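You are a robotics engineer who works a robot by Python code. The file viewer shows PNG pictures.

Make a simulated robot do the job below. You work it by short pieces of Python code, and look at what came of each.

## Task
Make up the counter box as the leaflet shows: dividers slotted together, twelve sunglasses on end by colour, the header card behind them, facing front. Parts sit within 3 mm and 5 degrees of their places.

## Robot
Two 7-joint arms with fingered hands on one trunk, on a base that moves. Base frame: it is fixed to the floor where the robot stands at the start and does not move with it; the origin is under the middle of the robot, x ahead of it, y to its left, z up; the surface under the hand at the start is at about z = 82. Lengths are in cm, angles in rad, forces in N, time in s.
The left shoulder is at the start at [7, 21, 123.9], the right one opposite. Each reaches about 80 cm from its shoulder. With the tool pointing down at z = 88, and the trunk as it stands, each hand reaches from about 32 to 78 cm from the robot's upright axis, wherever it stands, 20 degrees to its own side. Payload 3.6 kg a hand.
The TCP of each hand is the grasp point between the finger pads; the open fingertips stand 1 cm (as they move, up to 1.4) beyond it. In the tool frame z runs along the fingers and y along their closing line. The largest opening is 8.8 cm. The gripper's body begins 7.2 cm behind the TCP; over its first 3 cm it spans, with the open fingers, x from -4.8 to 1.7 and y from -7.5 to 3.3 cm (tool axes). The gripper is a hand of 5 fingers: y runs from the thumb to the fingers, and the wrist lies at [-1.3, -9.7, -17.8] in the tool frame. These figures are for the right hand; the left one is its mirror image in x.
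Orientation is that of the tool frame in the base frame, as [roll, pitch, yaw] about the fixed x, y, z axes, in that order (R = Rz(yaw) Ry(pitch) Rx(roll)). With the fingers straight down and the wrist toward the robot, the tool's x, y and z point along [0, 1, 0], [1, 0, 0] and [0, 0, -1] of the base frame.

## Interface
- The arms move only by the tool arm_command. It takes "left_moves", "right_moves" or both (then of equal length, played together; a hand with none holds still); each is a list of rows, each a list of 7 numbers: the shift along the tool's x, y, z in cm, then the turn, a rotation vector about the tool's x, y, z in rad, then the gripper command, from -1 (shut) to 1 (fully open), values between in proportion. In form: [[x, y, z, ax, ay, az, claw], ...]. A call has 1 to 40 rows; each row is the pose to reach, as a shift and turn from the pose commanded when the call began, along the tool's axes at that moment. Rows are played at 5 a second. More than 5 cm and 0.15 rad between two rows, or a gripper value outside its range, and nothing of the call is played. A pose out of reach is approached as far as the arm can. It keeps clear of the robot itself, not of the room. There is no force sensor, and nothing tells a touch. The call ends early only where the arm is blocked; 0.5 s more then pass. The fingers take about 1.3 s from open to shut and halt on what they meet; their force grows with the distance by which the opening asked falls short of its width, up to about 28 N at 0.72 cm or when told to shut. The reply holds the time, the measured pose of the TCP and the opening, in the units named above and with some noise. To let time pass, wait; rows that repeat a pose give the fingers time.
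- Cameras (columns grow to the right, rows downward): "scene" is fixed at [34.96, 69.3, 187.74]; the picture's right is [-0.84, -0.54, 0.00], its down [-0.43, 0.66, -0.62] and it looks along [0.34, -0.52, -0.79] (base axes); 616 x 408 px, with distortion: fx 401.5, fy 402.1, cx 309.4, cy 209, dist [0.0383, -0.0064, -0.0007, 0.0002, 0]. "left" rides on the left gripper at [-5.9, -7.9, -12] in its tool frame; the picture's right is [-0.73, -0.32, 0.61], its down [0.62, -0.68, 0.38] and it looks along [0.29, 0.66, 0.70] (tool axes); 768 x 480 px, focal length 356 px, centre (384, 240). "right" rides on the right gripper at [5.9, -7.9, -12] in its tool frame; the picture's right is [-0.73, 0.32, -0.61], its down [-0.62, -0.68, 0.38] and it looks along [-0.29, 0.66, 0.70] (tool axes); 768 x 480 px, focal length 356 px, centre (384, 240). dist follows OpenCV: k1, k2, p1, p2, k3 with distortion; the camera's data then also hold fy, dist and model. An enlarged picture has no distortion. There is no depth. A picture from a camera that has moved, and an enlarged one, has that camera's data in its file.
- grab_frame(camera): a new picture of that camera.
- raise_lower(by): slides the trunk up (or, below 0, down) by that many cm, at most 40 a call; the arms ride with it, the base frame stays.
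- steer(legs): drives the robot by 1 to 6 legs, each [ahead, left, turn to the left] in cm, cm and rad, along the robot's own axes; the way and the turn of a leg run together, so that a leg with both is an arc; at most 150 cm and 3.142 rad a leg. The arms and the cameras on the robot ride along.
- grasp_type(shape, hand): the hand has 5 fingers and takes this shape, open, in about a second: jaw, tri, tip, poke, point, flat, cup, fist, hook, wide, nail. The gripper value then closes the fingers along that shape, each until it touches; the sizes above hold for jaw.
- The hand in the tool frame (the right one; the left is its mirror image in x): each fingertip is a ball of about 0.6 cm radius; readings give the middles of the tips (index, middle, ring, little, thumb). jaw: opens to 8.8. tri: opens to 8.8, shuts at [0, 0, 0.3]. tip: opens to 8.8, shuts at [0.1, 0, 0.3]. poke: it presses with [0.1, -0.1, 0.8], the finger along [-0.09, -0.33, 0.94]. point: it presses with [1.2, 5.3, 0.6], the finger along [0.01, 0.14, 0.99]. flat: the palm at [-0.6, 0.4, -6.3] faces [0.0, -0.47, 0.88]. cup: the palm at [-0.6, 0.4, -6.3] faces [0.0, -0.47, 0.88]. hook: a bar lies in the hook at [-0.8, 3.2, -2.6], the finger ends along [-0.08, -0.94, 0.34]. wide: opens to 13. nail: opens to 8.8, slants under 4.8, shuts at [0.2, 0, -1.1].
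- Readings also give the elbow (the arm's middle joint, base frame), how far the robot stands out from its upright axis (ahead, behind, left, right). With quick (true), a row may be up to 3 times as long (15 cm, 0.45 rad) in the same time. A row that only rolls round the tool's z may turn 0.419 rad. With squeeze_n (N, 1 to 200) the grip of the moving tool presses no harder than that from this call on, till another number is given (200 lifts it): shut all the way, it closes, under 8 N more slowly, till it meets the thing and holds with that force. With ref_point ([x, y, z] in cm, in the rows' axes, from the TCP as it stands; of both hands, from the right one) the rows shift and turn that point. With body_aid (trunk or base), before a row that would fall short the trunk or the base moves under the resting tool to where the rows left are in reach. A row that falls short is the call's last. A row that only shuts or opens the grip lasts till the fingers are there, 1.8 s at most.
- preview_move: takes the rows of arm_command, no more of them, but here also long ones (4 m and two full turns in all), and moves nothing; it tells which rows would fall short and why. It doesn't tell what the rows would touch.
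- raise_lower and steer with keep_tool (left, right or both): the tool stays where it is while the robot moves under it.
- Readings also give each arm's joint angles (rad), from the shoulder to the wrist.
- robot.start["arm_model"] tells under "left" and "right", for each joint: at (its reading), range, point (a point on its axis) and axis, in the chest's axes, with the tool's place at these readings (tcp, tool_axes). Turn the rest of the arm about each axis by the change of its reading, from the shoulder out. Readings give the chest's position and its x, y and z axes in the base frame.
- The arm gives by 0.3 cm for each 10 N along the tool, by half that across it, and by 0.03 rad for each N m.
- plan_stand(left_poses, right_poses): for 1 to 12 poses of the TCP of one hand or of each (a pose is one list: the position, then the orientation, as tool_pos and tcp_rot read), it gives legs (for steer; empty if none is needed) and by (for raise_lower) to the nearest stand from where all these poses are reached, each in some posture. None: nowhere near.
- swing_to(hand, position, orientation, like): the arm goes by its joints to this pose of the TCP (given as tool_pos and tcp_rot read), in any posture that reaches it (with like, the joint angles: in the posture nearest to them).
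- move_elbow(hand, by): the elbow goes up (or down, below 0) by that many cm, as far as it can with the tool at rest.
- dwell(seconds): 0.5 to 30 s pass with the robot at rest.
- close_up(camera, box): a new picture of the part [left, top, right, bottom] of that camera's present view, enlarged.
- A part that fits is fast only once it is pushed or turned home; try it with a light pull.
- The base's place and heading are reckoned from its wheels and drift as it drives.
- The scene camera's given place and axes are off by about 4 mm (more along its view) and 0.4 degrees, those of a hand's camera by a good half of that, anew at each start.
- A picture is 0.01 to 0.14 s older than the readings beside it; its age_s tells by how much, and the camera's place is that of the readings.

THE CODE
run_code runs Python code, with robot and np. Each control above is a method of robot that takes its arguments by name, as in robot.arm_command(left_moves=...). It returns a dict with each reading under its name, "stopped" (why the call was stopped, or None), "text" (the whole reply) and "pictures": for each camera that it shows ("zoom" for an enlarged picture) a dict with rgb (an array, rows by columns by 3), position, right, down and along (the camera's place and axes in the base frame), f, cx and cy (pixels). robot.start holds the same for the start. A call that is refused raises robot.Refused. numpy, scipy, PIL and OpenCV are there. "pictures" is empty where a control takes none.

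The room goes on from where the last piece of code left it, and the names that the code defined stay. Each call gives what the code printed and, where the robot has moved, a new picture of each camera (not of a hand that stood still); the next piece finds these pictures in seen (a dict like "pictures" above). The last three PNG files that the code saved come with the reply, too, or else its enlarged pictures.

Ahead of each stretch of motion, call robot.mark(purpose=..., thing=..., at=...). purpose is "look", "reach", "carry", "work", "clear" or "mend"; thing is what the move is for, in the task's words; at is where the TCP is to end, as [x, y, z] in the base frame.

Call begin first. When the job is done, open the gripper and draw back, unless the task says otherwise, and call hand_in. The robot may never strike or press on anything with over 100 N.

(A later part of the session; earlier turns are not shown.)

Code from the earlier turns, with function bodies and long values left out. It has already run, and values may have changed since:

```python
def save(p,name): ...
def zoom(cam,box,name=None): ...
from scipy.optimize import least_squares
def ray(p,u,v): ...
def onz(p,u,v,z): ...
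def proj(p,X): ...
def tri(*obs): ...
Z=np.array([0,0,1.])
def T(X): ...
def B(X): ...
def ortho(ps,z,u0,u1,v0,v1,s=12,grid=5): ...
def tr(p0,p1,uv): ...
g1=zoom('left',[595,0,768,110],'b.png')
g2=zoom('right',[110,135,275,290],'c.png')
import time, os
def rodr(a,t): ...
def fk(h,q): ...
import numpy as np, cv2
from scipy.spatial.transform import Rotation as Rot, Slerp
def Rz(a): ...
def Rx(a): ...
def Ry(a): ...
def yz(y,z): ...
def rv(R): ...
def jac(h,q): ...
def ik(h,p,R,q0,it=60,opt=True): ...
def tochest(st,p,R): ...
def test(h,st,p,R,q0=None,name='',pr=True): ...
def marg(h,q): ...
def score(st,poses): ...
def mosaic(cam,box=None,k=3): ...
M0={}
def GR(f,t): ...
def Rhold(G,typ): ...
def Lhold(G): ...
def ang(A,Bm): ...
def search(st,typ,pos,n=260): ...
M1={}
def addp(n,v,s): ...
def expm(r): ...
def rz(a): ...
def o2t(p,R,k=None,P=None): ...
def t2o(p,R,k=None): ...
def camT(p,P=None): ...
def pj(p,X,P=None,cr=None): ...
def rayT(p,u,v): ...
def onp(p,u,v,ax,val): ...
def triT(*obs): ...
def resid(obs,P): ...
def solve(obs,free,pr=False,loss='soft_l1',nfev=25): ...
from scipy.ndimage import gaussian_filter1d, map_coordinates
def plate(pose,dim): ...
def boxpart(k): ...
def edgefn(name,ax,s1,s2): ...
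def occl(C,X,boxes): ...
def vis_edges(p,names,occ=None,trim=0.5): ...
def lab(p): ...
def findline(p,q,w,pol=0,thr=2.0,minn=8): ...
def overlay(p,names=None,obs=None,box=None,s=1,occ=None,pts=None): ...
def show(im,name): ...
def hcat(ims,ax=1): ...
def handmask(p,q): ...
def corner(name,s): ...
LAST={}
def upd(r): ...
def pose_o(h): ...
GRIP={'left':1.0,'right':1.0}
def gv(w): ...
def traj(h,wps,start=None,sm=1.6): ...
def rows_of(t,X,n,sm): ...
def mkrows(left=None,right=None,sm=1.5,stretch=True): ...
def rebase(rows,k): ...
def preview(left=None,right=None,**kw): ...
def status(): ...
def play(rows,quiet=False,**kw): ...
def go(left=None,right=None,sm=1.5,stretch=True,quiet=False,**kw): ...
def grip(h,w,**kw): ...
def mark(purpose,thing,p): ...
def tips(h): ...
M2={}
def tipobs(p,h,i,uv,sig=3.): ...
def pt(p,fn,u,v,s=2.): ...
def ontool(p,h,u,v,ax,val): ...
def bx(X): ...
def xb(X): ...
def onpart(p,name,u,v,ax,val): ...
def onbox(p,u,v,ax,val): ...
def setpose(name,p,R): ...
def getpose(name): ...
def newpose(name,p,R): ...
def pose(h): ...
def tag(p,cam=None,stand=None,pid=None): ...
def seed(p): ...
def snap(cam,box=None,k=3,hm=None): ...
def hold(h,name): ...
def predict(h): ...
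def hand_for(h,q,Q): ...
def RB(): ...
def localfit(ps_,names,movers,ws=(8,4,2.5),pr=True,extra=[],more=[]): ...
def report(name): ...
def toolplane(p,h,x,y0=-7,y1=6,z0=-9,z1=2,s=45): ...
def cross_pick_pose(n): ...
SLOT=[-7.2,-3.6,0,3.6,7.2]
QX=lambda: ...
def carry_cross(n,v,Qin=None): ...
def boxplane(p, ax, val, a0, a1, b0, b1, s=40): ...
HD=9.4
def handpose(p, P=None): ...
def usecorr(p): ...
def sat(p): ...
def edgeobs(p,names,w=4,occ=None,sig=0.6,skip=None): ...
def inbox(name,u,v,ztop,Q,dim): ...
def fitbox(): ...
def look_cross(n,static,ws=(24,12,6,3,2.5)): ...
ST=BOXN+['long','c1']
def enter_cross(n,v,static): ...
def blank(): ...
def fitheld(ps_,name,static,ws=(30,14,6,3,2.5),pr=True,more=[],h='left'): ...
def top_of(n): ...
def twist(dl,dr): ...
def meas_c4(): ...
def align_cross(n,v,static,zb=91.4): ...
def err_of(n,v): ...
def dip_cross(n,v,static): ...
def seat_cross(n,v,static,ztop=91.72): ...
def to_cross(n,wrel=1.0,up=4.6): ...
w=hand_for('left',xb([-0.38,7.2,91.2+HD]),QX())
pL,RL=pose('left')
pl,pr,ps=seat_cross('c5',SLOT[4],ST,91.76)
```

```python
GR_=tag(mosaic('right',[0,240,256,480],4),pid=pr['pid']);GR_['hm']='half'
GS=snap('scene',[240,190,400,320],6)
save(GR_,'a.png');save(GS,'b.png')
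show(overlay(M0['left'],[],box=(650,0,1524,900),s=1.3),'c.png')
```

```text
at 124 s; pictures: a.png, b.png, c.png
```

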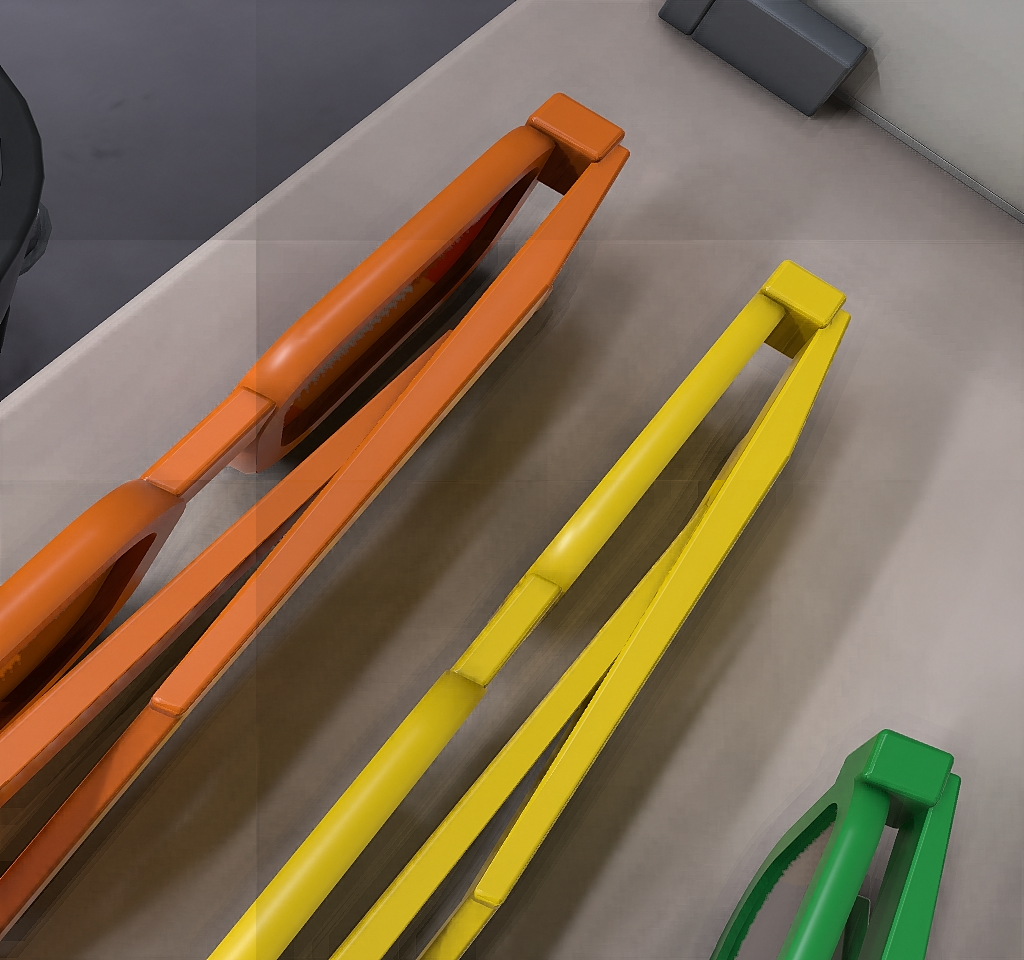

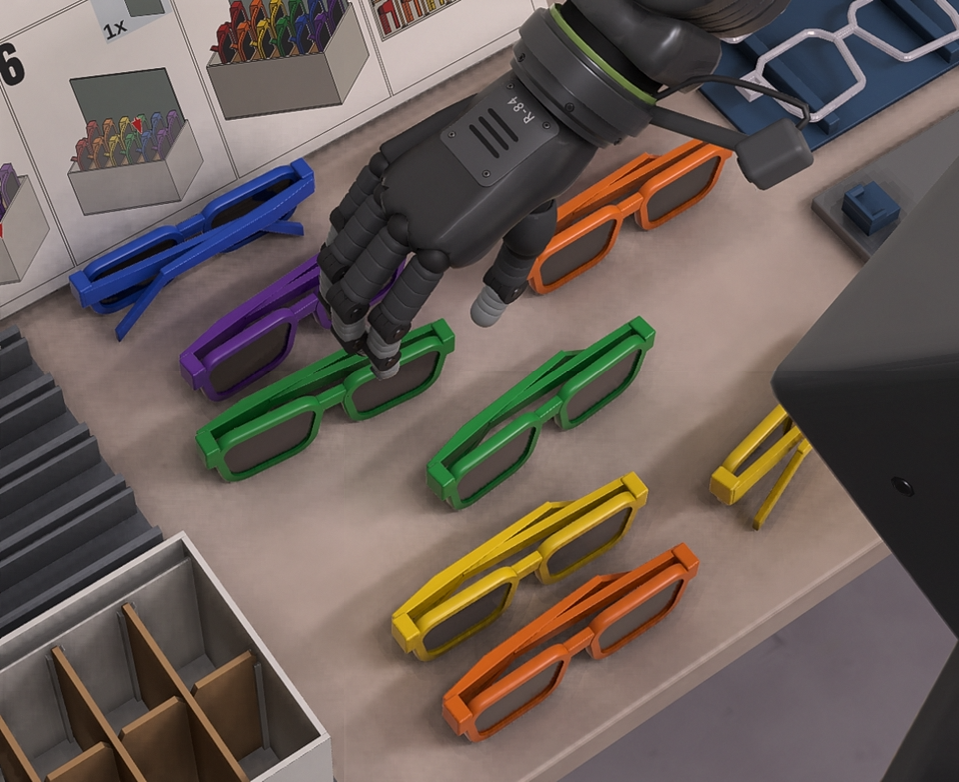

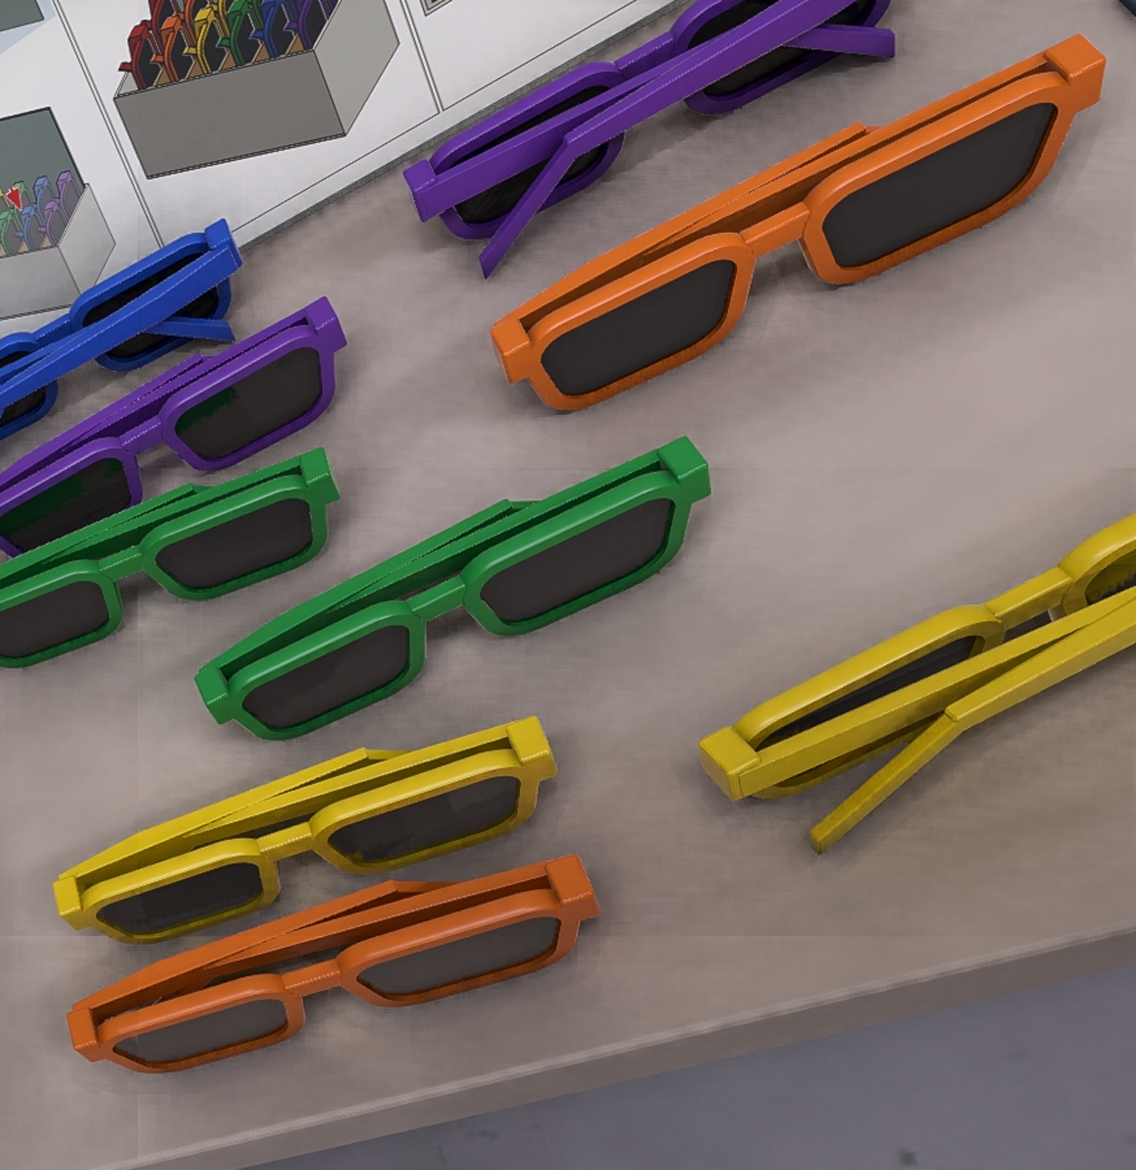

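```python
A=triT((g1,734,67),(g2,386,436),(M0['scene'],1166,219));Bq=triT((g1,60,403),(g2,158,107),(M0['scene'],988,320));print(A,Bq,np.linalg.norm(A[0]-Bq[0]))
print(triT((g1,705,38),(g2,416,420)),triT((g1,695,88),(g2,375,415)))
zt=(A[0][2]+Bq[0][2])/2;print(zt)
def gframe(top,bot):
    l=np.array(bot)-top;l[2]=0;l/=np.linalg.norm(l);t=np.array([0,0,1.]);f=np.cross(l,t);c=(np.array(top)+bot)/2;c[2]=82.15
    return c,np.c_[f,l,t]
def gview(p,fr,ax,val,s=75):
    c,G=fr;W=int(15.5*s);H=int((5 if ax==0 else 3.6)*s);aa,bb=np.meshgrid(-7.75+(np.arange(W)+.5)/s,(4.75 if ax==0 else 0.6)-(np.arange(H)+.5)/s);k=np.full(W*H,val)
    X=np.c_[k,aa.ravel(),bb.ravel()] if ax==0 else np.c_[bb.ravel(),aa.ravel(),k]
    q=pj(p,X@G.T+c).astype(np.float32).reshape(H,W,2);im=cv2.remap(p['rgb'],q[...,0],q[...,1],cv2.INTER_CUBIC)
    for a in range(-7,8):
        for b in (range(0,5) if ax==0 else range(-3,1)): cv2.circle(im,(int((a+7.75)*s),int(((4.75 if ax==0 else 0.6)-b)*s)),2,(255,0,0) if a==0 or b==0 else (0,255,255),-1)
    return im
fO2=gframe(Bq[0],A[0]);print(fO2)
L0=M0['left'];k=1/1.3
pl0=lambda x,y:onp(L0,650+x*k,y*k,2,zt)
fY1=gframe(onp(GR_,761,289,2,zt)*0+onp(GR_,787,260,2,zt),pl0(552,752));print(fY1)
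fP2=gframe(onp(g2,602,323,2,zt),onp(g2,417,43,2,zt));print(fP2)
show(hcat([gview(g1,fO2,0,0),gview(g1,fO2,2,zt-82.15),gview(g2,fO2,2,zt-82.15)],0),'a.png')
show(hcat([gview(GR_,fY1,2,zt-82.15),gview(GR_,fY1,2,zt-82.35),gview(L0,fP2,0,-2.3),gview(g2,fP2,0,-2.3)],0),'b.png')
```

```text
(array([60.98, 18.98, 85.88]), [0.16, 0.22, 0.07]) (array([60.65, 33.03, 85.92]), [0.08, 0.23, 0.29]) 14.050080096106834
(array([62.06, 19.02, 86.03]), [0.19, 0.19]) (array([60.88, 19.74, 86.01]), [0.08, 0.08])
85.8957571823266
(array([60.82, 26.  , 82.15]), array([[-1.  ,  0.02,  0.  ],
       [-0.02, -1.  ,  0.  ],
       [ 0.  ,  0.  ,  1.  ]]))
(array([46.74, 42.85, 82.15]), array([[-1.  ,  0.01,  0.  ],
       [-0.01, -1.  ,  0.  ],
       [ 0.  ,  0.  ,  1.  ]]))
(array([70.39, 26.27, 82.15]), array([[ 1.  , -0.01,  0.  ],
       [ 0.01,  1.  ,  0.  ],
       [-0.  ,  0.  ,  1.  ]]))
at 124 s; pictures: a.png, b.png
```

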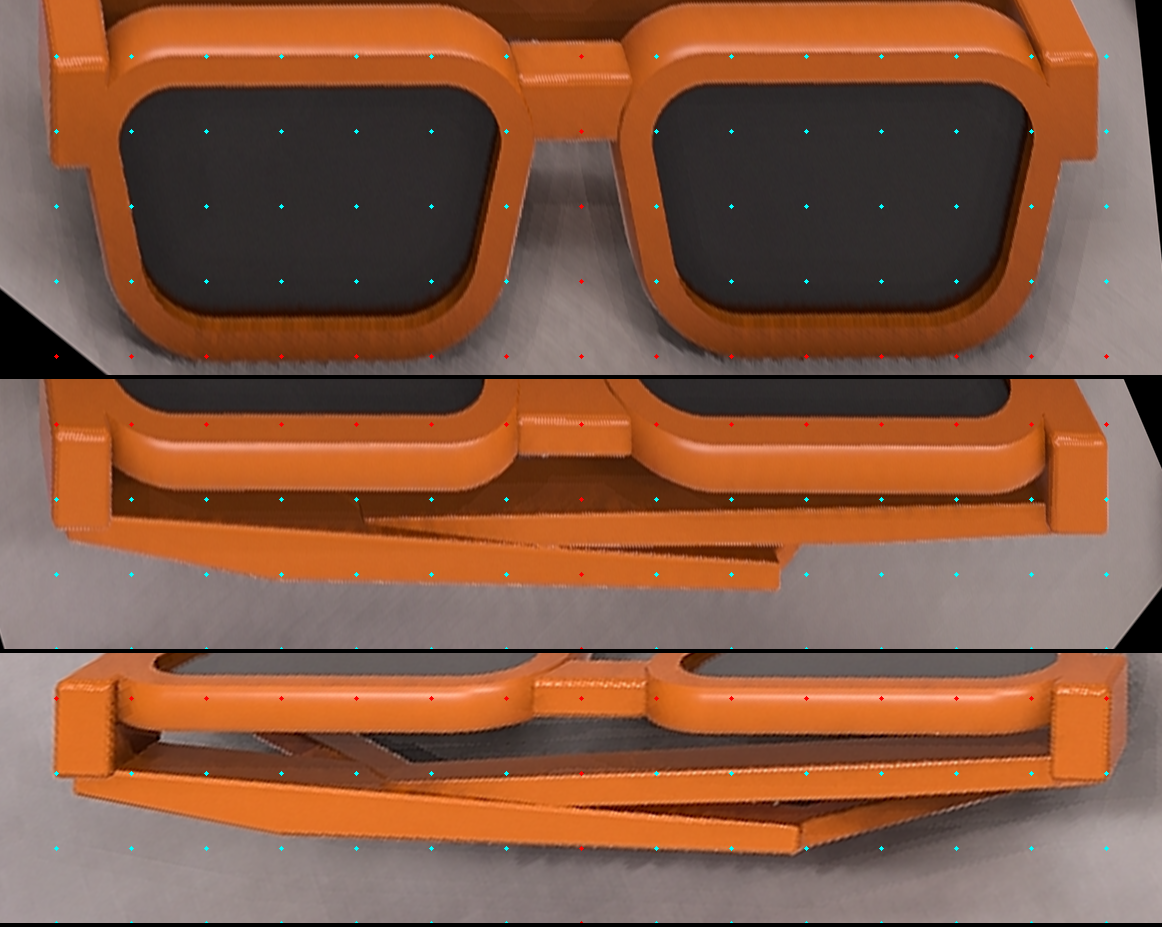

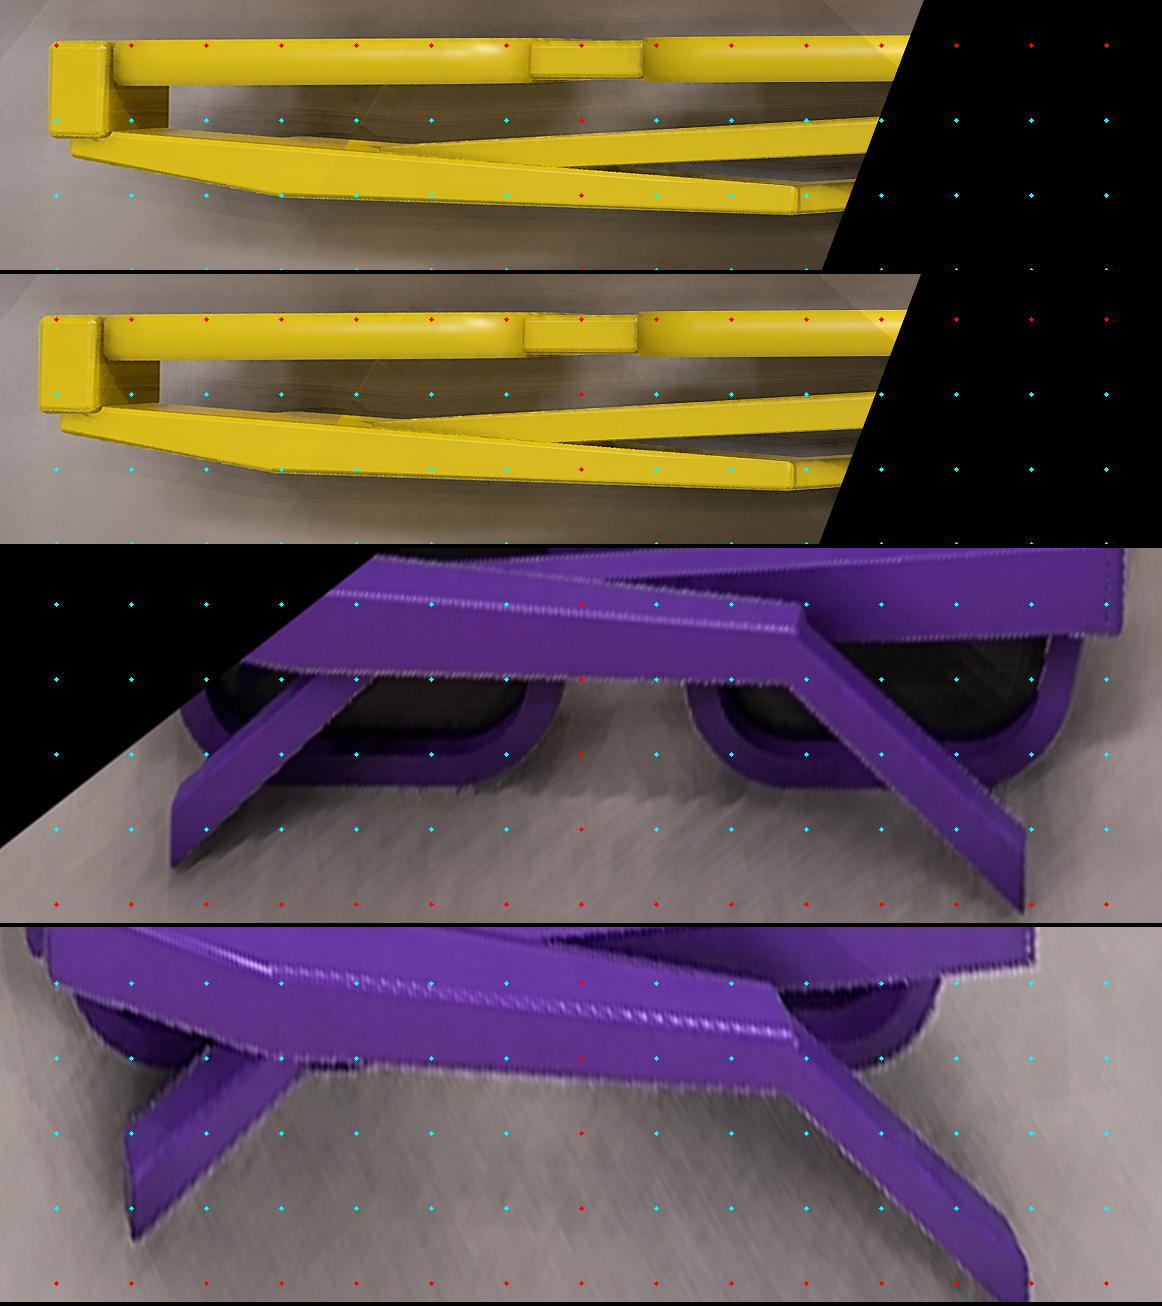

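```python
lib8=r'''
from scipy.spatial import ConvexHull
def rpoly(cs,rs,n=5):
    out=[];cs=np.array(cs,float)
    for i in range(len(cs)):
        a,b,c=cs[i-1],cs[i],cs[(i+1)%len(cs)];d1=(a-b)/np.linalg.norm(a-b);d2=(c-b)/np.linalg.norm(c-b);th=np.arccos(d1@d2);r=rs[i]
        m=b+(d1+d2)/np.linalg.norm(d1+d2)*r/np.sin(th/2);p1=b+d1*r/np.tan(th/2)-m;p2=b+d2*r/np.tan(th/2)-m
        a1=np.arctan2(p1[1],p1[0]);da=(np.arctan2(p2[1],p2[0])-a1+np.pi)%(2*np.pi)-np.pi
        out+=[m+r*np.array([np.cos(a1+da*s),np.sin(a1+da*s)]) for s in np.linspace(0,1,n)]
    return np.array(out)
def build_glasses():
    F=[] # (verts, kind) kind 1 frame, 2 lens ; coordinates (f,l,t)
    def hull(P):
        P=np.array(P,float);h=ConvexHull(P);eq=np.unique(h.equations.round(5),axis=0)
        for e in eq:
            v=P[np.abs(P@e[:3]+e[3])<2e-3]
            if len(v)<3:continue
            c=v.mean(0);a=(v[0]-c)/np.linalg.norm(v[0]-c);b=np.cross(e[:3],a);F.append((v[np.argsort(np.arctan2((v-c)@b,(v-c)@a))],1,e[:3]))
    def bar(s0,s1,n=1): # section: l,f0,f1,t0,t1
        s0=np.array(s0);s1=np.array(s1)
        for i in range(n):
            hull([[f,s[0],t] for s in(s0+(s1-s0)*i/n,s0+(s1-s0)*(i+1)/n) for f in s[1:3] for t in s[3:5]])
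    O=rpoly([(0.3,4.07),(6.68,4.07),(6.03,0),(1.1,0)],[1.1,1.1,1.25,1.25]);I=rpoly([(0.83,3.62),(6.2,3.62),(5.65,0.45),(1.45,0.45)],[0.7,0.7,0.85,0.85])
    for s in(1,-1):
        for i in range(len(O)):
            j=(i+1)%len(O);q=[O[i],O[j],I[j],I[i]];n0=len(F)
            hull([[f,s*a[0],a[1]] for f in(0,-0.6) for a in q])
        for f,nn in((-0.2,1),(-0.4,-1)): F.append((np.array([[f,s*a[0],a[1]] for a in I]),2,np.array([nn,0,0.])))
        bar((s*6.27,0,-1.25,2.58,3.95),(s*7.02,0,-1.25,2.58,3.95))
    bar((-0.75,-0.02,-0.47,2.88,3.72),(0.75,-0.02,-0.47,2.88,3.72))
    bar((-6.8,-1.12,-1.5,2.68,3.85),(-4,-1.37,-2.03,2.8,3.78),2);bar((-4,-1.37,-2.03,2.8,3.78),(2.9,-1.93,-2.28,2.95,3.65),6);bar((2.9,-1.93,-2.28,2.93,3.55),(5.9,-2.0,-2.33,0,0.68),3)
    bar((6.8,-0.85,-1.25,2.68,3.85),(4,-1.0,-1.5,2.8,3.78),2);bar((4,-1.0,-1.5,2.8,3.78),(-2.9,-1.37,-1.72,2.95,3.65),6);bar((-2.9,-1.37,-1.72,2.93,3.55),(-5.7,-1.42,-1.78,0,0.68),3)
    return F
GF=build_glasses();GV=np.vstack([f[0] for f in GF]);GI=np.cumsum([0]+[len(f[0]) for f in GF]);GK=np.array([0]+[f[1] for f in GF]);GN=np.array([f[2] for f in GF]);GC=np.array([f[0].mean(0) for f in GF])
HUE={'R':(358,11),'O':(21,8),'Y':(52,11),'G':(138,20),'B':(226,16),'P':(274,18)}
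def cprob(p,col):
    k='cp'+col
    if k not in p:
        hsv=cv2.cvtColor(np.clip(lab(p),0,255)/255.,cv2.COLOR_RGB2HSV);h0,hw=HUE[col];dh=np.abs((hsv[...,0]-h0+180)%360-180)
        s0={'O':0.55,'Y':0.45,'R':0.4,'G':0.42,'B':0.45,'P':0.38}[col]
        p[k]=(np.clip((hw*1.5-dh)/(hw*0.7),0,1)*np.clip((hsv[...,1]-s0+0.12)/0.3,0,1)*np.clip((hsv[...,2]-0.06)/0.08,0,1)).astype(np.float32)
    return p[k]
def grender(p,c,G,cr=None):
    cr=cr or camT(p);C=(cr[0]-c)@G;q=pj(p,GV@G.T+c,cr=cr);H,W=p['rgb'].shape[:2]
    if ((GV@G.T+c-cr[0])@cr[1][:,2]).min()<1.5: return None
    x0,y0=np.maximum(q.min(0)-6,0).astype(int);x1,y1=np.minimum(q.max(0)+6,[W,H]).astype(int)
    if x1-x0<10 or y1-y0<10:return None
    im=np.zeros((y1-y0,x1-x0),np.int32);qq=np.rint((q-[x0,y0])*16).astype(np.int32)
    d=np.linalg.norm(GC-C,axis=1);vis=((C-GC)*GN).sum(1)>0
    sidef=C[0]>-0.3
    # order: far side parts, lenses, then near parts
    behind=GC[:,0]<-0.61;lens=GK[1:]==2;rimin=(~behind)&(~lens)&(np.abs(GN[:,0])<0.5)
    key=-d+np.where(behind,-100 if sidef else 100,0)+np.where((~behind)&(~lens)&(~rimin),30,0)+np.where(lens,-30,0)
    for i in np.argsort(key):
        if vis[i]:
            v=qq[GI[i]:GI[i+1]]
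            if rimin[i] and abs(GC[i,1])>0.8 and abs(GC[i,1])<6.25 and ((GC[i,1:]-[np.sign(GC[i,1])*3.5,2.05])@GN[i,1:])<0:
                w=GF[i][0].copy();w[:,0]=np.clip(w[:,0],-0.2,0) if sidef else np.clip(w[:,0],-0.6,-0.4)
                v=np.rint((pj(p,w@G.T+c,cr=cr)-[x0,y0])*16).astype(np.int32)
            elif rimin[i] and abs(GC[i,1])>0.8 and abs(GC[i,1])<6.25 and INNER[i]: continue
            cv2.fillConvexPoly(im,v,int(i+1),8,4)
    return im,x0,y0
def _inner():
    # faces buried between neighbouring rim pieces
    out=np.zeros(len(GF),bool)
    for i in range(len(GF)):
        m=np.linalg.norm(GC-GC[i],axis=1)<1e-3
        out[i]=(m&(GN@GN[i]<-0.99)).any()
    return out
_k=~_inner();GF=[f for f,k in zip(GF,_k) if k];GV=np.vstack([f[0] for f in GF]);GI=np.cumsum([0]+[len(f[0]) for f in GF]);GK=np.array([0]+[f[1] for f in GF]);GN=np.array([f[2] for f in GF]);GC=np.array([f[0].mean(0) for f in GF]);INNER=np.zeros(len(GF),bool)
def gcontour(p,c,G,n=260,occ=None):
    cr=camT(p);r=grender(p,c,G,cr)
    if r is None:return None
    im,x0,y0=r;m=(GK[im]==1).astype(np.uint8);b=(m>0)&(cv2.erode(m,np.ones((3,3),np.uint8),borderValue=1)==0)
    ys,xs=np.nonzero(b)
    if len(xs)<10:return None
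    k=np.random.default_rng(0).permutation(len(xs))[:n*2];ys,xs=ys[k],xs[k]
    mb=cv2.GaussianBlur(m.astype(np.float32),(0,0),1.6);gy,gx=np.gradient(mb);nv=-np.c_[gx[ys,xs],gy[ys,xs]];nn=np.linalg.norm(nv,axis=1);ok=nn>0.16;nv=nv/(nn[:,None]+1e-9)
    q=np.c_[xs+x0,ys+y0].astype(float);fi=im[ys,xs]-1
    d=np.c_[(q[:,0]+.5-p['cx'])/p['f'],(q[:,1]+.5-p['cy'])/p['f'],np.ones(len(q))]@cr[1].T@G;C=(cr[0]-c)@G
    s=((GC[fi]-C)*GN[fi]).sum(1)/((d*GN[fi]).sum(1)-1e-9);X=C+d*s[:,None];sc=((GC[fi]-C)*d).sum(1)/(d*d).sum(1)
    bad=np.abs(s-sc)>1.5;X[bad]=(C+d*sc[:,None])[bad]
    ok&=~handmask(p,q)
    if occ: ok&=~occl(cr[0],X@G.T+c,occ)
    i=np.nonzero(ok)[0][:n]
    return X[i],q[i],nv[i],(m,x0,y0)
def gmatch(p,col,c,G,w,occ=None):
    r=gcontour(p,c,G,occ=occ)
    if r is None or len(r[0])<5:return None
    X,q,nv,(m,x0,y0)=r;cp=cprob(p,col);st=max(0.5,w/16);off=np.arange(-w-3,w+3.01,st)
    g=(q[:,None]+off[None,:,None]*nv[:,None]).astype(np.float32);S=cv2.remap(cp,g[...,0],g[...,1],cv2.INTER_LINEAR,borderMode=cv2.BORDER_REPLICATE)
    D=-gaussian_filter1d(S,max(1.0,w/10)/st,axis=1,order=1)/st*max(1.0,w/10)*2.5
    sc=D*np.exp(-0.5*(off/(w*0.9))**2)*(np.abs(off)<=w);j=sc.argmax(1);ii=np.arange(len(q));ok=(D[ii,j]>0.3)&(np.abs(off[j])<w-st/2)
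    j=np.clip(j,1,len(off)-2);y0_,y1,y2=D[ii,j-1],D[ii,j],D[ii,j+1];o=off[j]+st*np.clip(0.5*(y0_-y2)/(y0_-2*y1+y2-1e-9),-1,1)
    return X[ok],(q+nv*o[:,None])[ok],nv[ok],len(q)
def gfit(ps_,col,c,G,ws=(0.7,0.45,0.25,0.15,0.08,0.06),flat=False,occ=None,sp=0.6,sr=0.12,pr=True,wt=None):
    c0,G0=np.array(c,float),G.copy();x=np.zeros(6);piv=np.array([-1,0,2.5]);sg=np.array([sp]*3+[sr]*3)
    if flat: sg[2]=0.15;sg[3:5]=1e-4
    def un(x): Gx=expm(x[3:])@G0;return c0+x[:3]+G0@piv-Gx@piv,Gx
    for w in ws:
      for rep in range(2):
        cc,Gx=un(x);M=[]
        for p in ps_:
            cr=camT(p);k=p['f']/np.linalg.norm(cc-cr[0]);m=gmatch(p,col,cc,Gx,max(2.5,w*k),occ)
            if m is not None and len(m[0])>3: M.append((p,cr,k,m))
        if not M: print('no match');return cc,Gx,None
        def f(z,raw=False):
            cc,Gx=un(z*sg);r=[((pj(p,m[0]@Gx.T+cc,cr=cr)-m[1])*m[2]).sum(1)/k for p,cr,k,m in M]
            if raw:return r
            r=np.concatenate(r)/max(0.035,w/3.5);return np.r_[np.sign(r)*np.sqrt(np.log1p(r*r))*0.6,z]
        o=least_squares(f,x/sg,method='lm',max_nfev=120);x=o.x*sg
    cc,Gx=un(x);r=f(x/sg,True);sd=np.sqrt(np.diag(np.linalg.inv(o.jac.T@o.jac)))*sg
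    q=[(p['cam'],'%d/%d'%((np.abs(a)<0.06).sum(),m[3]),round(float(np.sqrt(np.mean(a**2))),3)) for (p,cr,k,m),a in zip(M,r)]
    if pr: print('gfit',q,'moved',x[:3].round(2).tolist(),np.degrees(x[3:]).round(1).tolist(),'sd',sd[:3].round(2).tolist(),np.degrees(sd[3:]).round(1).tolist())
    return cc,Gx,sum((np.abs(a)<0.06).sum() for a in r)
def gshow(p,gl,size=520,pad=25):
    im=p['rgb'].copy();bb=[]
    for c,G in gl:
        r=grender(p,c,G)
        if r is None:continue
        m=(GK[r[0]]==1).astype(np.uint8);b=(m>0)&(cv2.erode(m,np.ones((3,3),np.uint8),borderValue=1)==0);ys,xs=np.nonzero(b)
        bb.append((r[1],r[2],r[1]+m.shape[1],r[2]+m.shape[0],xs+r[1],ys+r[2]))
    if not bb:return np.zeros((8,8,3),np.uint8)
    x0=max(0,min(b[0] for b in bb)-pad);y0=max(0,min(b[1] for b in bb)-pad);x1=max(b[2] for b in bb)+pad;y1=max(b[3] for b in bb)+pad
    im=im[y0:y1,x0:x1];s=size/max(im.shape[:2]);im=cv2.resize(im,None,fx=s,fy=s,interpolation=cv2.INTER_AREA if s<1 else cv2.INTER_CUBIC)
    for b in bb:
        xs=np.clip(((b[4]-x0+.5)*s).astype(int),0,im.shape[1]-1);ys=np.clip(((b[5]-y0+.5)*s).astype(int),0,im.shape[0]-1);im[ys,xs]=(0,255,255)
    return im
'''
exec(lib8);print(len(GF))
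t0=time.time()
c,G,_=gfit([g1,g2,M0['scene']],'O',*fO2,flat=True);print(c,G[:,0],time.time()-t0)
c2,G2,_=gfit([L0,GR_,GS],'Y',*fY1,flat=True);print(c2,G2[:,0])
c3,G3,_=gfit([L0,g2,M0['scene']],'P',*fP2,flat=True);print(c3,G3[:,0])
show(hcat([gshow(g1,[(c,G)],700),gshow(g2,[(c,G),(c3,G3)],600)]),'a.png');show(hcat([gshow(GR_,[(c2,G2)],700),gshow(L0,[(c3,G3)],600)]),'b.png')
```

```text
278
gfit [('left', '183/260', 0.039), ('right', '103/260', 0.063), ('scene', '152/260', 0.066)] moved [-0.23, 0.14, 0.25] [0.0, -0.0, 0.4] sd [0.01, 0.01, 0.01] [0.0, 0.0, 0.1]
[60.58 26.14 82.4 ] [-1.   -0.03 -0.  ] 1.0083372592926025
gfit [('left', '165/260', 0.057), ('right', '183/260', 0.036), ('scene', '194/260', 0.046)] moved [-0.01, -0.05, 0.08] [0.0, -0.0, -0.2] sd [0.0, 0.01, 0.01] [0.0, 0.0, 0.1]
[46.73 42.8  82.23] [-1. -0. -0.]
gfit [('left', '88/260', 0.087), ('right', '126/260', 0.06), ('scene', '101/260', 0.084)] moved [-0.22, 0.12, 0.26] [0.0, 0.0, 0.2] sd [0.01, 0.01, 0.02] [0.0, 0.0, 0.1]
[70.17 26.4  82.41] [ 1.    0.01 -0.  ]
at 124 s; pictures: a.png, b.png
```

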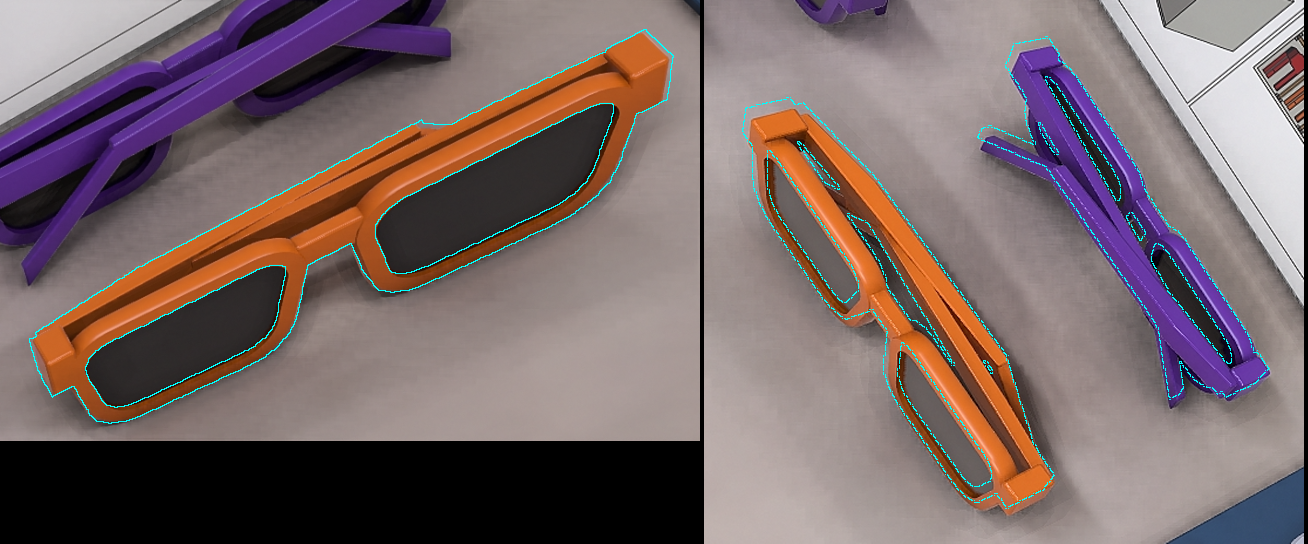

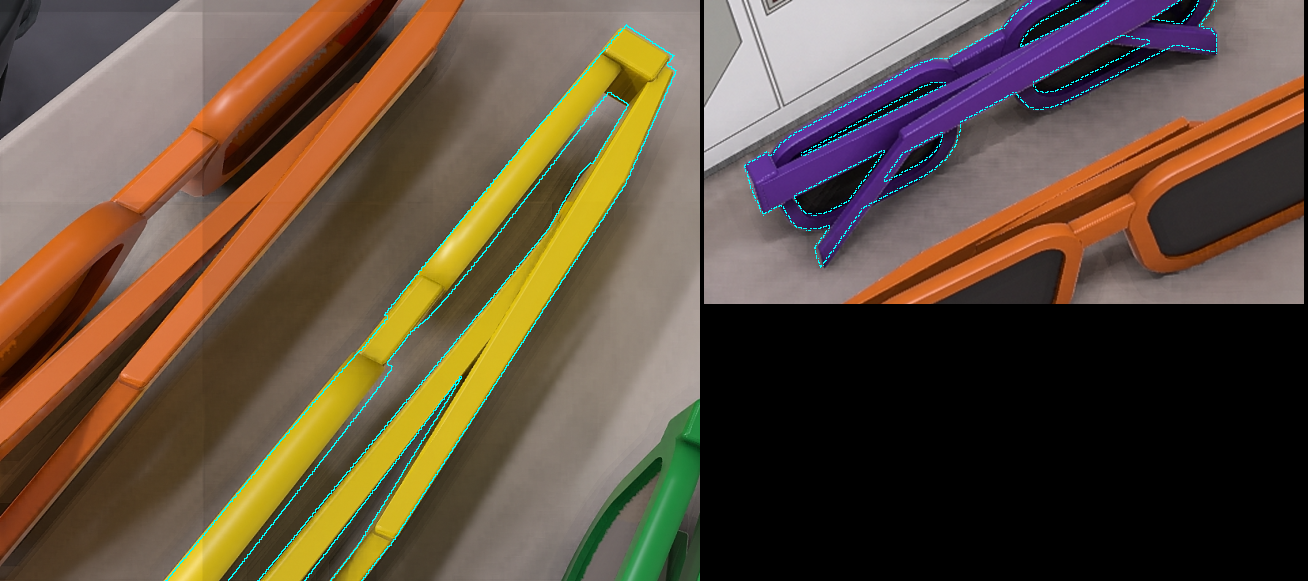

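```python
Mr2=M2['right']
c2,G2,_=gfit([L0,GR_,GS,Mr2],'Y',c2,G2,ws=(0.25,0.15,0.08,0.06));print(c2,G2.round(3).tolist())
S_=M0['scene']
GL={}
def g0(top,bot,p=S_): return gframe(onp(p,*top,2,86.15),onp(p,*bot,2,86.15))
init={'O1':g0((934,706),(1140,575)),'Y1':(c2,G2),'G2':g0((917,503),(1099,378)),'G1':g0((721,478),(931,381)),'P1':g0((708,413),(897,300)),
'O2':(c,G),'P2':(c3,G3),'B1':g0((806,234),(609,333)),'Y2':g0((1293,355),(1105,532))}
init['O1']=gframe(onp(GS,457,715,2,86.15),onp(GS,698,562,2,86.15))
init['Y2']=gframe(onp(S_,1293,355,2,86.15),onp(GS,710,477,2,86.15))
for n,(cc,Gx) in init.items():
    print(n,end=' ');cc,Gx,_=gfit([L0,S_]+([GS] if n in('O1',) else []),n[0],cc,Gx,sp=0.3);GL[n]=(cc,Gx);print('   ',cc,'f',Gx[:,0].round(3).tolist(),'t',Gx[:,2].round(3).tolist())
show(gshow(S_,list(GL.values()),1000),'a.png');show(gshow(GR_,[(c2,G2)],600),'b.png')
print('red bit',onp(M1['left'],372,22,2,82.6),onp(M1['left'],372,22,2,84))
```

```text
gfit [('left', '204/260', 0.047), ('right', '177/260', 0.034), ('scene', '224/260', 0.037), ('right', '176/260', 0.038)] moved [0.0, -0.01, -0.01] [1.1, -0.7, 0.4] sd [0.0, 0.01, 0.01] [0.2, 0.1, 0.1]
[46.76 42.84 82.21] [[-1.0, 0.011, -0.012], [-0.011, -1.0, -0.02], [-0.012, -0.02, 1.0]]
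O1 gfit [('left', '220/260', 0.037), ('scene', '178/260', 0.044), ('scene', '222/260', 0.04)] moved [-0.13, 0.04, 0.09] [0.5, -1.0, 1.7] sd [0.01, 0.01, 0.03] [0.3, 0.1, 0.1]
    [42.25 43.12 82.22] f [-0.999, -0.026, -0.018] t [-0.018, -0.009, 1.0]
Y1 gfit [('left', '211/260', 0.046), ('scene', '202/260', 0.043)] moved [0.02, -0.0, -0.04] [-0.9, -0.5, -0.3] sd [0.02, 0.01, 0.03] [0.4, 0.2, 0.2]
    [46.8  42.8  82.16] f [-1.0, -0.006, -0.021] t [-0.021, -0.005, 1.0]
G2 gfit [('left', '217/260', 0.044), ('scene', '112/260', 0.076)] moved [-0.25, 0.05, 0.07] [1.9, -0.6, 3.0] sd [0.02, 0.01, 0.03] [0.3, 0.2, 0.2]
    [53.04 37.02 82.21] f [-0.993, -0.12, -0.013] t [-0.009, -0.034, 0.999]
G1 gfit [('left', '209/260', 0.044), ('scene', '163/260', 0.057)] moved [-0.15, 0.09, 0.03] [-0.3, -0.7, 0.7] sd [0.02, 0.01, 0.03] [0.3, 0.2, 0.2]
    [59.69 45.42 82.17] f [-0.997, 0.08, -0.012] t [-0.012, 0.005, 1.0]
P1 gfit [('left', '173/260', 0.045), ('scene', '220/260', 0.044)] moved [-0.09, -0.03, 0.11] [0.1, -1.3, 1.9] sd [0.01, 0.01, 0.02] [0.2, 0.2, 0.2]
    [64.9  43.66 82.24] f [-0.997, -0.071, -0.023] t [-0.023, -0.002, 1.0]
O2 gfit [('left', '207/260', 0.047), ('scene', '200/260', 0.052)] moved [0.08, -0.01, -0.1] [0.4, -1.0, 0.3] sd [0.02, 0.01, 0.02] [0.2, 0.2, 0.1]
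    [60.71 26.14 82.28] f [-0.999, -0.036, -0.018] t [-0.018, -0.008, 1.0]
P2 gfit [('left', '128/260', 0.071), ('scene', '183/260', 0.061)] moved [0.1, -0.01, -0.09] [1.9, 1.6, 1.6] sd [0.02, 0.01, 0.02] [0.2, 0.2, 0.2]
    [70.2  26.49 82.3 ] f [0.999, 0.04, -0.026] t [0.028, -0.033, 0.999]
B1 gfit [('left', '130/260', 0.081), ('scene', '161/260', 0.069)] moved [0.04, 0.01, 0.21] [-0.0, 2.2, 0.6] sd [0.02, 0.01, 0.02] [0.3, 0.2, 0.2]
    [72.72 45.72 82.32] f [0.999, -0.011, -0.038] t [0.038, 0.001, 0.999]
Y2 gfit [('left', '107/260', 0.07), ('scene', '93/260', 0.061)] moved [0.22, -0.27, -0.08] [1.1, 2.5, 0.9] sd [0.03, 0.02, 0.06] [0.4, 0.2, 0.2]
    [47.14 25.95 82.04] f [0.973, 0.228, -0.039] t [0.044, -0.018, 0.999]
red bit [79.94 77.73 82.6 ] [78.27 78.11 84.  ]
at 124 s; pictures: a.png, b.png
```

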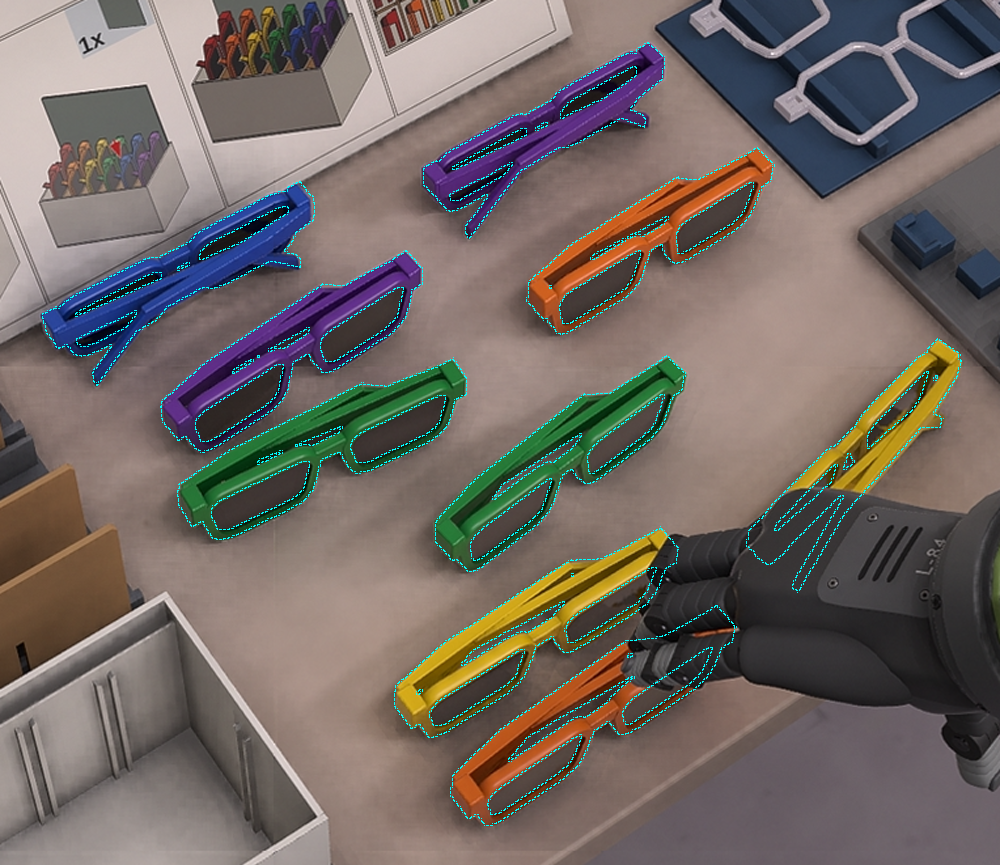

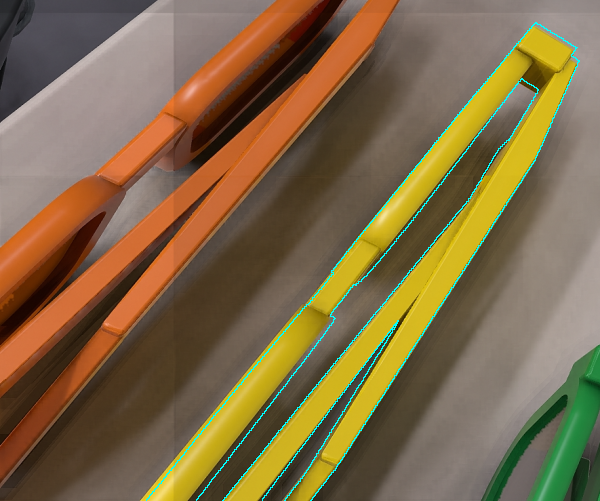

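```python
lib9=r'''
def stand_now():
    c=np.array(LAST['chest position']);A=np.array(LAST['chest axes']).T;p,R=o2t(c,A);return (p[0],p[1],np.degrees(np.arctan2(R[1,0],R[0,0])),p[2])
def spheres(h,st,q):
    p,R,P,A=fk(h,q);Rs=Rz(st[2]);o=np.array([st[0],st[1],st[3]]);p=Rs@p+o;R=Rs@R;P=P@Rs.T+o;s=1 if h=='right' else -1
    S=[(P[1]+(P[3]-P[1])*t,6.5) for t in(.5,.75,1)]+[(P[3]+(P[5]-P[3])*t,5.3) for t in(.2,.4,.6,.8,1)]+[(P[6],4.4)]
    for X,r in [((-1.3,-4.3,-10.8),3.9),((-0.3,-0.5,-7.8),2.4),((-2.6,-0.5,-7.8),2.4),((0,2,-6.5),1.6),((-3,2,-6),1.7),((-.7,3.2,-2.6),1.2),((-2.6,1,-3.3),1.3),((0,-2.8,-5),1.4),((6.3,-8.8,-13),2.4),((3.3,-7.3,-13),1.3)]:
        S.append((p+R@(np.array(X)*[s,1,1]),r))
    return np.array([a for a,b in S]),np.array([b for a,b in S])
def dbox(X,lo,hi): return np.linalg.norm(np.maximum(np.maximum(np.array(lo)-X,X-np.array(hi)),0),axis=1)
def envclear(X,r):
    n=np.array([-np.cos(.35),0,np.sin(.35)]);lf=np.where(X[:,1]<63,np.where(X[:,2]<118,(X-[75.8,0,82])@n,99),99)
    d=[dbox(X,[39,-200,0],[95,81.6,86.4]),dbox(X,[42,56.5,82],[54,78.7,96.5]),dbox(X,[71.3,57,82],[73.2,78.6,102.5]),lf,95-X[:,0]]
    return min((a-r).min() for a in d)
def selfclear(a,b): return (np.linalg.norm(a[0][:,None]-b[0][None],axis=2)-a[1][:,None]-b[1][None]).min()
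# grasp points in the glasses frame (f,l,t)
PR_={'F':np.array([-1.08,0,3.52]),'A':np.array([-1.08,0,3.52])};PL_=np.array([-0.8,-6.55,3.08])
def Rgrasp(c,G,typ): return c+G@PR_[typ],Rhold(G,typ)
def Lgrasp(c,G): return c+G@PL_,Lhold(G)
GBOX=lambda:RB()@GR([0,-1,0],[1,0,0])
CELLV=dict(R=8.98,O=5.4,Y=1.8,G=-1.8,B=-5.4,P=-8.98);CELLU=dict(back=2.33,front=-3.05)
def cellpose(col,row,zb=82.37): G=GBOX();return xb([CELLU[row],CELLV[col],zb+7.02])-G@[-1.165,0,2.035],G
def hsearch(st,typ,G0,c0,pos0,n=400,seed=0,qR=None,qL=None,Ginit=None,col='G'):
    c1,G1=cellpose(col,'back',93.3)
    qR0,_,_=test('right',st,*Rgrasp(c0+[0,0,3],G0,typ),qR,pr=False);qL0,_,_=test('left',st,*Lgrasp(c1,G1),qL,pr=False)
    rng=np.random.default_rng(seed);res=[]
    def ev(G,c):
        qR,eR,_=test('right',st,*Rgrasp(c,G,typ),qR0,pr=False);qL,eL,_=test('left',st,*Lgrasp(c,G),qL0,pr=False)
        m=min(marg('right',qR),marg('left',qL))-0.1*(eR+eL);a,b=spheres('right',st,qR),spheres('left',st,qL)
        gs=(np.array([[-1,l,2] for l in(-6,0,6)])@G.T+c,np.ones(3)*2.4)
        cl=min(envclear(*a),envclear(*b),envclear(*gs),selfclear(a,b))
        cost=(ang(G,G0)+ang(G,G1))/57.3+0.3*(np.linalg.norm(qR-qR0)+np.linalg.norm(qL-qL0))+10*max(0,0.35-m)+0.5*max(0,3.5-cl)+0.02*(np.linalg.norm(c-c0)+np.linalg.norm(c-c1))+0.05*max(0,np.linalg.norm((c-pos0)[:2])-6)+0.6*max(ang(G,G0),ang(G,G1))/57.3
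        return cost,m,G,c,qR,qL,cl
    sl=Slerp([0,1],Rot.from_matrix([G0,G1]))
    for i in range(n):
        if i<n//3: G=Rot.from_rotvec(rng.normal(size=3)*0.45).as_matrix()@(sl(rng.uniform(.2,.8)).as_matrix() if Ginit is None else Ginit);c=np.array(pos0,float)
        else: b=min(res,key=lambda r:r[0]);k=rng.uniform(.3,1.2);G=Rot.from_rotvec(rng.normal(size=3)*0.12*k).as_matrix()@b[2];c=b[3]+rng.normal(size=3)*1.5*k
        res.append(ev(G,c))
    cost,m,G,c,qR,qL,cl=min(res,key=lambda r:r[0])
    print(typ,'cost %.2f m %.2f clear %.1f'%(cost,m,cl),'angles',round(ang(G,G0)),round(ang(G,G1)),'c',c,'f,l,t',G.T.ravel(),'\n R',qR0,qR,'\n L',qL0,qL)
    return c,G
'''
exec(lib9);st=stand_now();print(st)
qL=np.array(LAST['left_joint angles'])
HF=hsearch(st,'F',GR([-1,0,0],[0,0,1]),np.array([55,40,82.2]),np.array([52,47,98]),qL=qL)
HA=hsearch(st,'A',GR([1,0,0],[0,0,1]),np.array([65,32,82.2]),np.array([54,42,99]),qL=qL)
HA2=hsearch(st,'A',GR([1,0,0],[0,0,1]),np.array([65,32,82.2]),np.array([54,42,99]),qL=qL,seed=1,Ginit=GR([.707,.707,0],[-.6,.6,.5])if 0 else GR([.707,.707,0],np.array([-.6,.6,.53])/1.0005))
blank()
```

```text
(np.float64(5.37507475950818), np.float64(52.02695432536344), np.float64(23.14000771397889), np.float64(133.67))
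F cost 4.44 m 0.36 clear 3.6 angles 63 64 c [46.9  50.95 95.95] f,l,t [-0.79 -0.61  0.01  0.37 -0.49 -0.79  0.49 -0.62  0.62] 
 R [ 0.46  1.11 -1.21  1.96  0.16 -1.09  1.63] [ 0.99  1.29 -1.78  1.86 -0.06  0.29  2.15] 
 L [ 1.38  0.29 -1.58  1.37  1.96 -1.09 -1.04] [ 1.11  0.18 -1.48  1.46  1.93 -1.06 -2.09]
A cost 6.56 m 0.34 clear 4.0 angles 96 90 c [54.98 49.97 91.63] f,l,t [-0.01 -0.65 -0.76  0.98  0.15 -0.14  0.21 -0.74  0.64] 
 R [ 0.5   1.21 -1.15  1.69  0.35 -0.77  1.43] [ 1.12  1.05 -1.63  1.71  1.55 -1.07  2.44] 
 L [ 1.38  0.29 -1.58  1.37  1.96 -1.09 -1.04] [ 0.4  -0.05 -1.42  1.55 -0.31 -0.96 -1.35]
A cost 9.04 m 0.35 clear 4.7 angles 133 129 c [ 50.24  39.55 102.36] f,l,t [ 0.76  0.37 -0.53 -0.17 -0.68 -0.72 -0.62  0.64 -0.45] 
 R [ 0.5   1.21 -1.15  1.69  0.35 -0.77  1.43] [-0.51  0.05 -0.37  1.94 -1.82 -1.07 -0.61] 
 L [ 1.38  0.29 -1.58  1.37  1.96 -1.09 -1.04] [ 1.38 -0.05 -1.72  1.6   1.12 -1.04  2.14]
at 124 s; pictures: z.png
```

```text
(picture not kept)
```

```python
def orth(G): u_,s_,v_=np.linalg.svd(G);return u_@v_
HAND={'F':(np.array([49,48,98.]),orth(HF[1])),'A':(np.array([54.5,46,97.]),orth(HA[1]))}
def Lpre(typ,d=4.5):
    c,G=HAND[typ];p,R=Lgrasp(c,G);return dict(p=p-d*R[:,2],R=R,w=3.0)
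def flatG(G): l=G[:,1]*[1,1,0];l/=np.linalg.norm(l);return np.c_[np.cross(l,Z),l,Z]
TYP={n:('A' if GL[n][1][0,0]>0 else 'F') for n in GL}
def Rpre(n,up=4.0):
    c,G=GL[n];p,R=Rgrasp(c,flatG(G),TYP[n]);return dict(p=p+[0,0,up],R=R,w=3.4)
def simcheck(left=None,right=None,st=None,sm=1.5):
    st=st or stand_now();rows=mkrows(left,right,sm);n=len(next(iter(rows.values())));q={h:np.array(LAST[h+'_joint angles']) for h in('left','right')};out=[]
    for i in range(n):
        S={};o=[]
        for h in q:
            if h in rows:
                p0,R0=pose(h);x=rows[h][i];pc,Rc=tochest(st,p0+R0@x[:3],R0@expm(x[3:6]));q[h],e,m,P=ik(h,pc,Rc,q[h],it=14)
            S[h]=spheres(h,st,q[h]);o+=[marg(h,q[h]),envclear(*S[h])]
        out.append(o+[selfclear(S['left'],S['right'])])
    out=np.array(out);print('sim min [Lmarg Lenv Rmarg Renv self]',out.min(0),'at',out.argmin(0),'of',n)
NAME=dict(R='red',O='orange',Y='yellow',G='green',B='blue',P='purple')
p0,R0=pose('left');mark('clear','cross divider',p0+[0,0,5])
grip('left',1.2,quiet=True)
upd(robot.grasp_type(shape='tri',hand='right'));GRIP['right']=1.0
Lw=[dict(p=p0+[0,0,5],v=2.4),dict(**Lpre('F'))];Rw=[Rpre('O2')]
simcheck(Lw,Rw);_=preview(Lw,Rw);blank()
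```

```text
sim min [Lmarg Lenv Rmarg Renv self] [ 0.25 -1.4   0.53  4.8  18.76] at [ 0  0  0 13 13] of 14
14 rows; every row is in reach
left fingertips at the last pose, as now bent (base frame): [[62.0, 28.8, 107.9], [62.3, 27.7, 108.9], [63.7, 30.1, 113.6], [63.9, 29.7, 114.6], [64.6, 28.9, 108.4]]
right fingertips at the last pose, as now bent (base frame): [[71.6, -1.7, 89.5], [71.5, -3.2, 89.5], [65.7, -2.4, 94.3], [65.3, -3.3, 94.8], [62.4, 1.1, 89.7]]
at 126 s; pictures: scene, right, left, z.png
```

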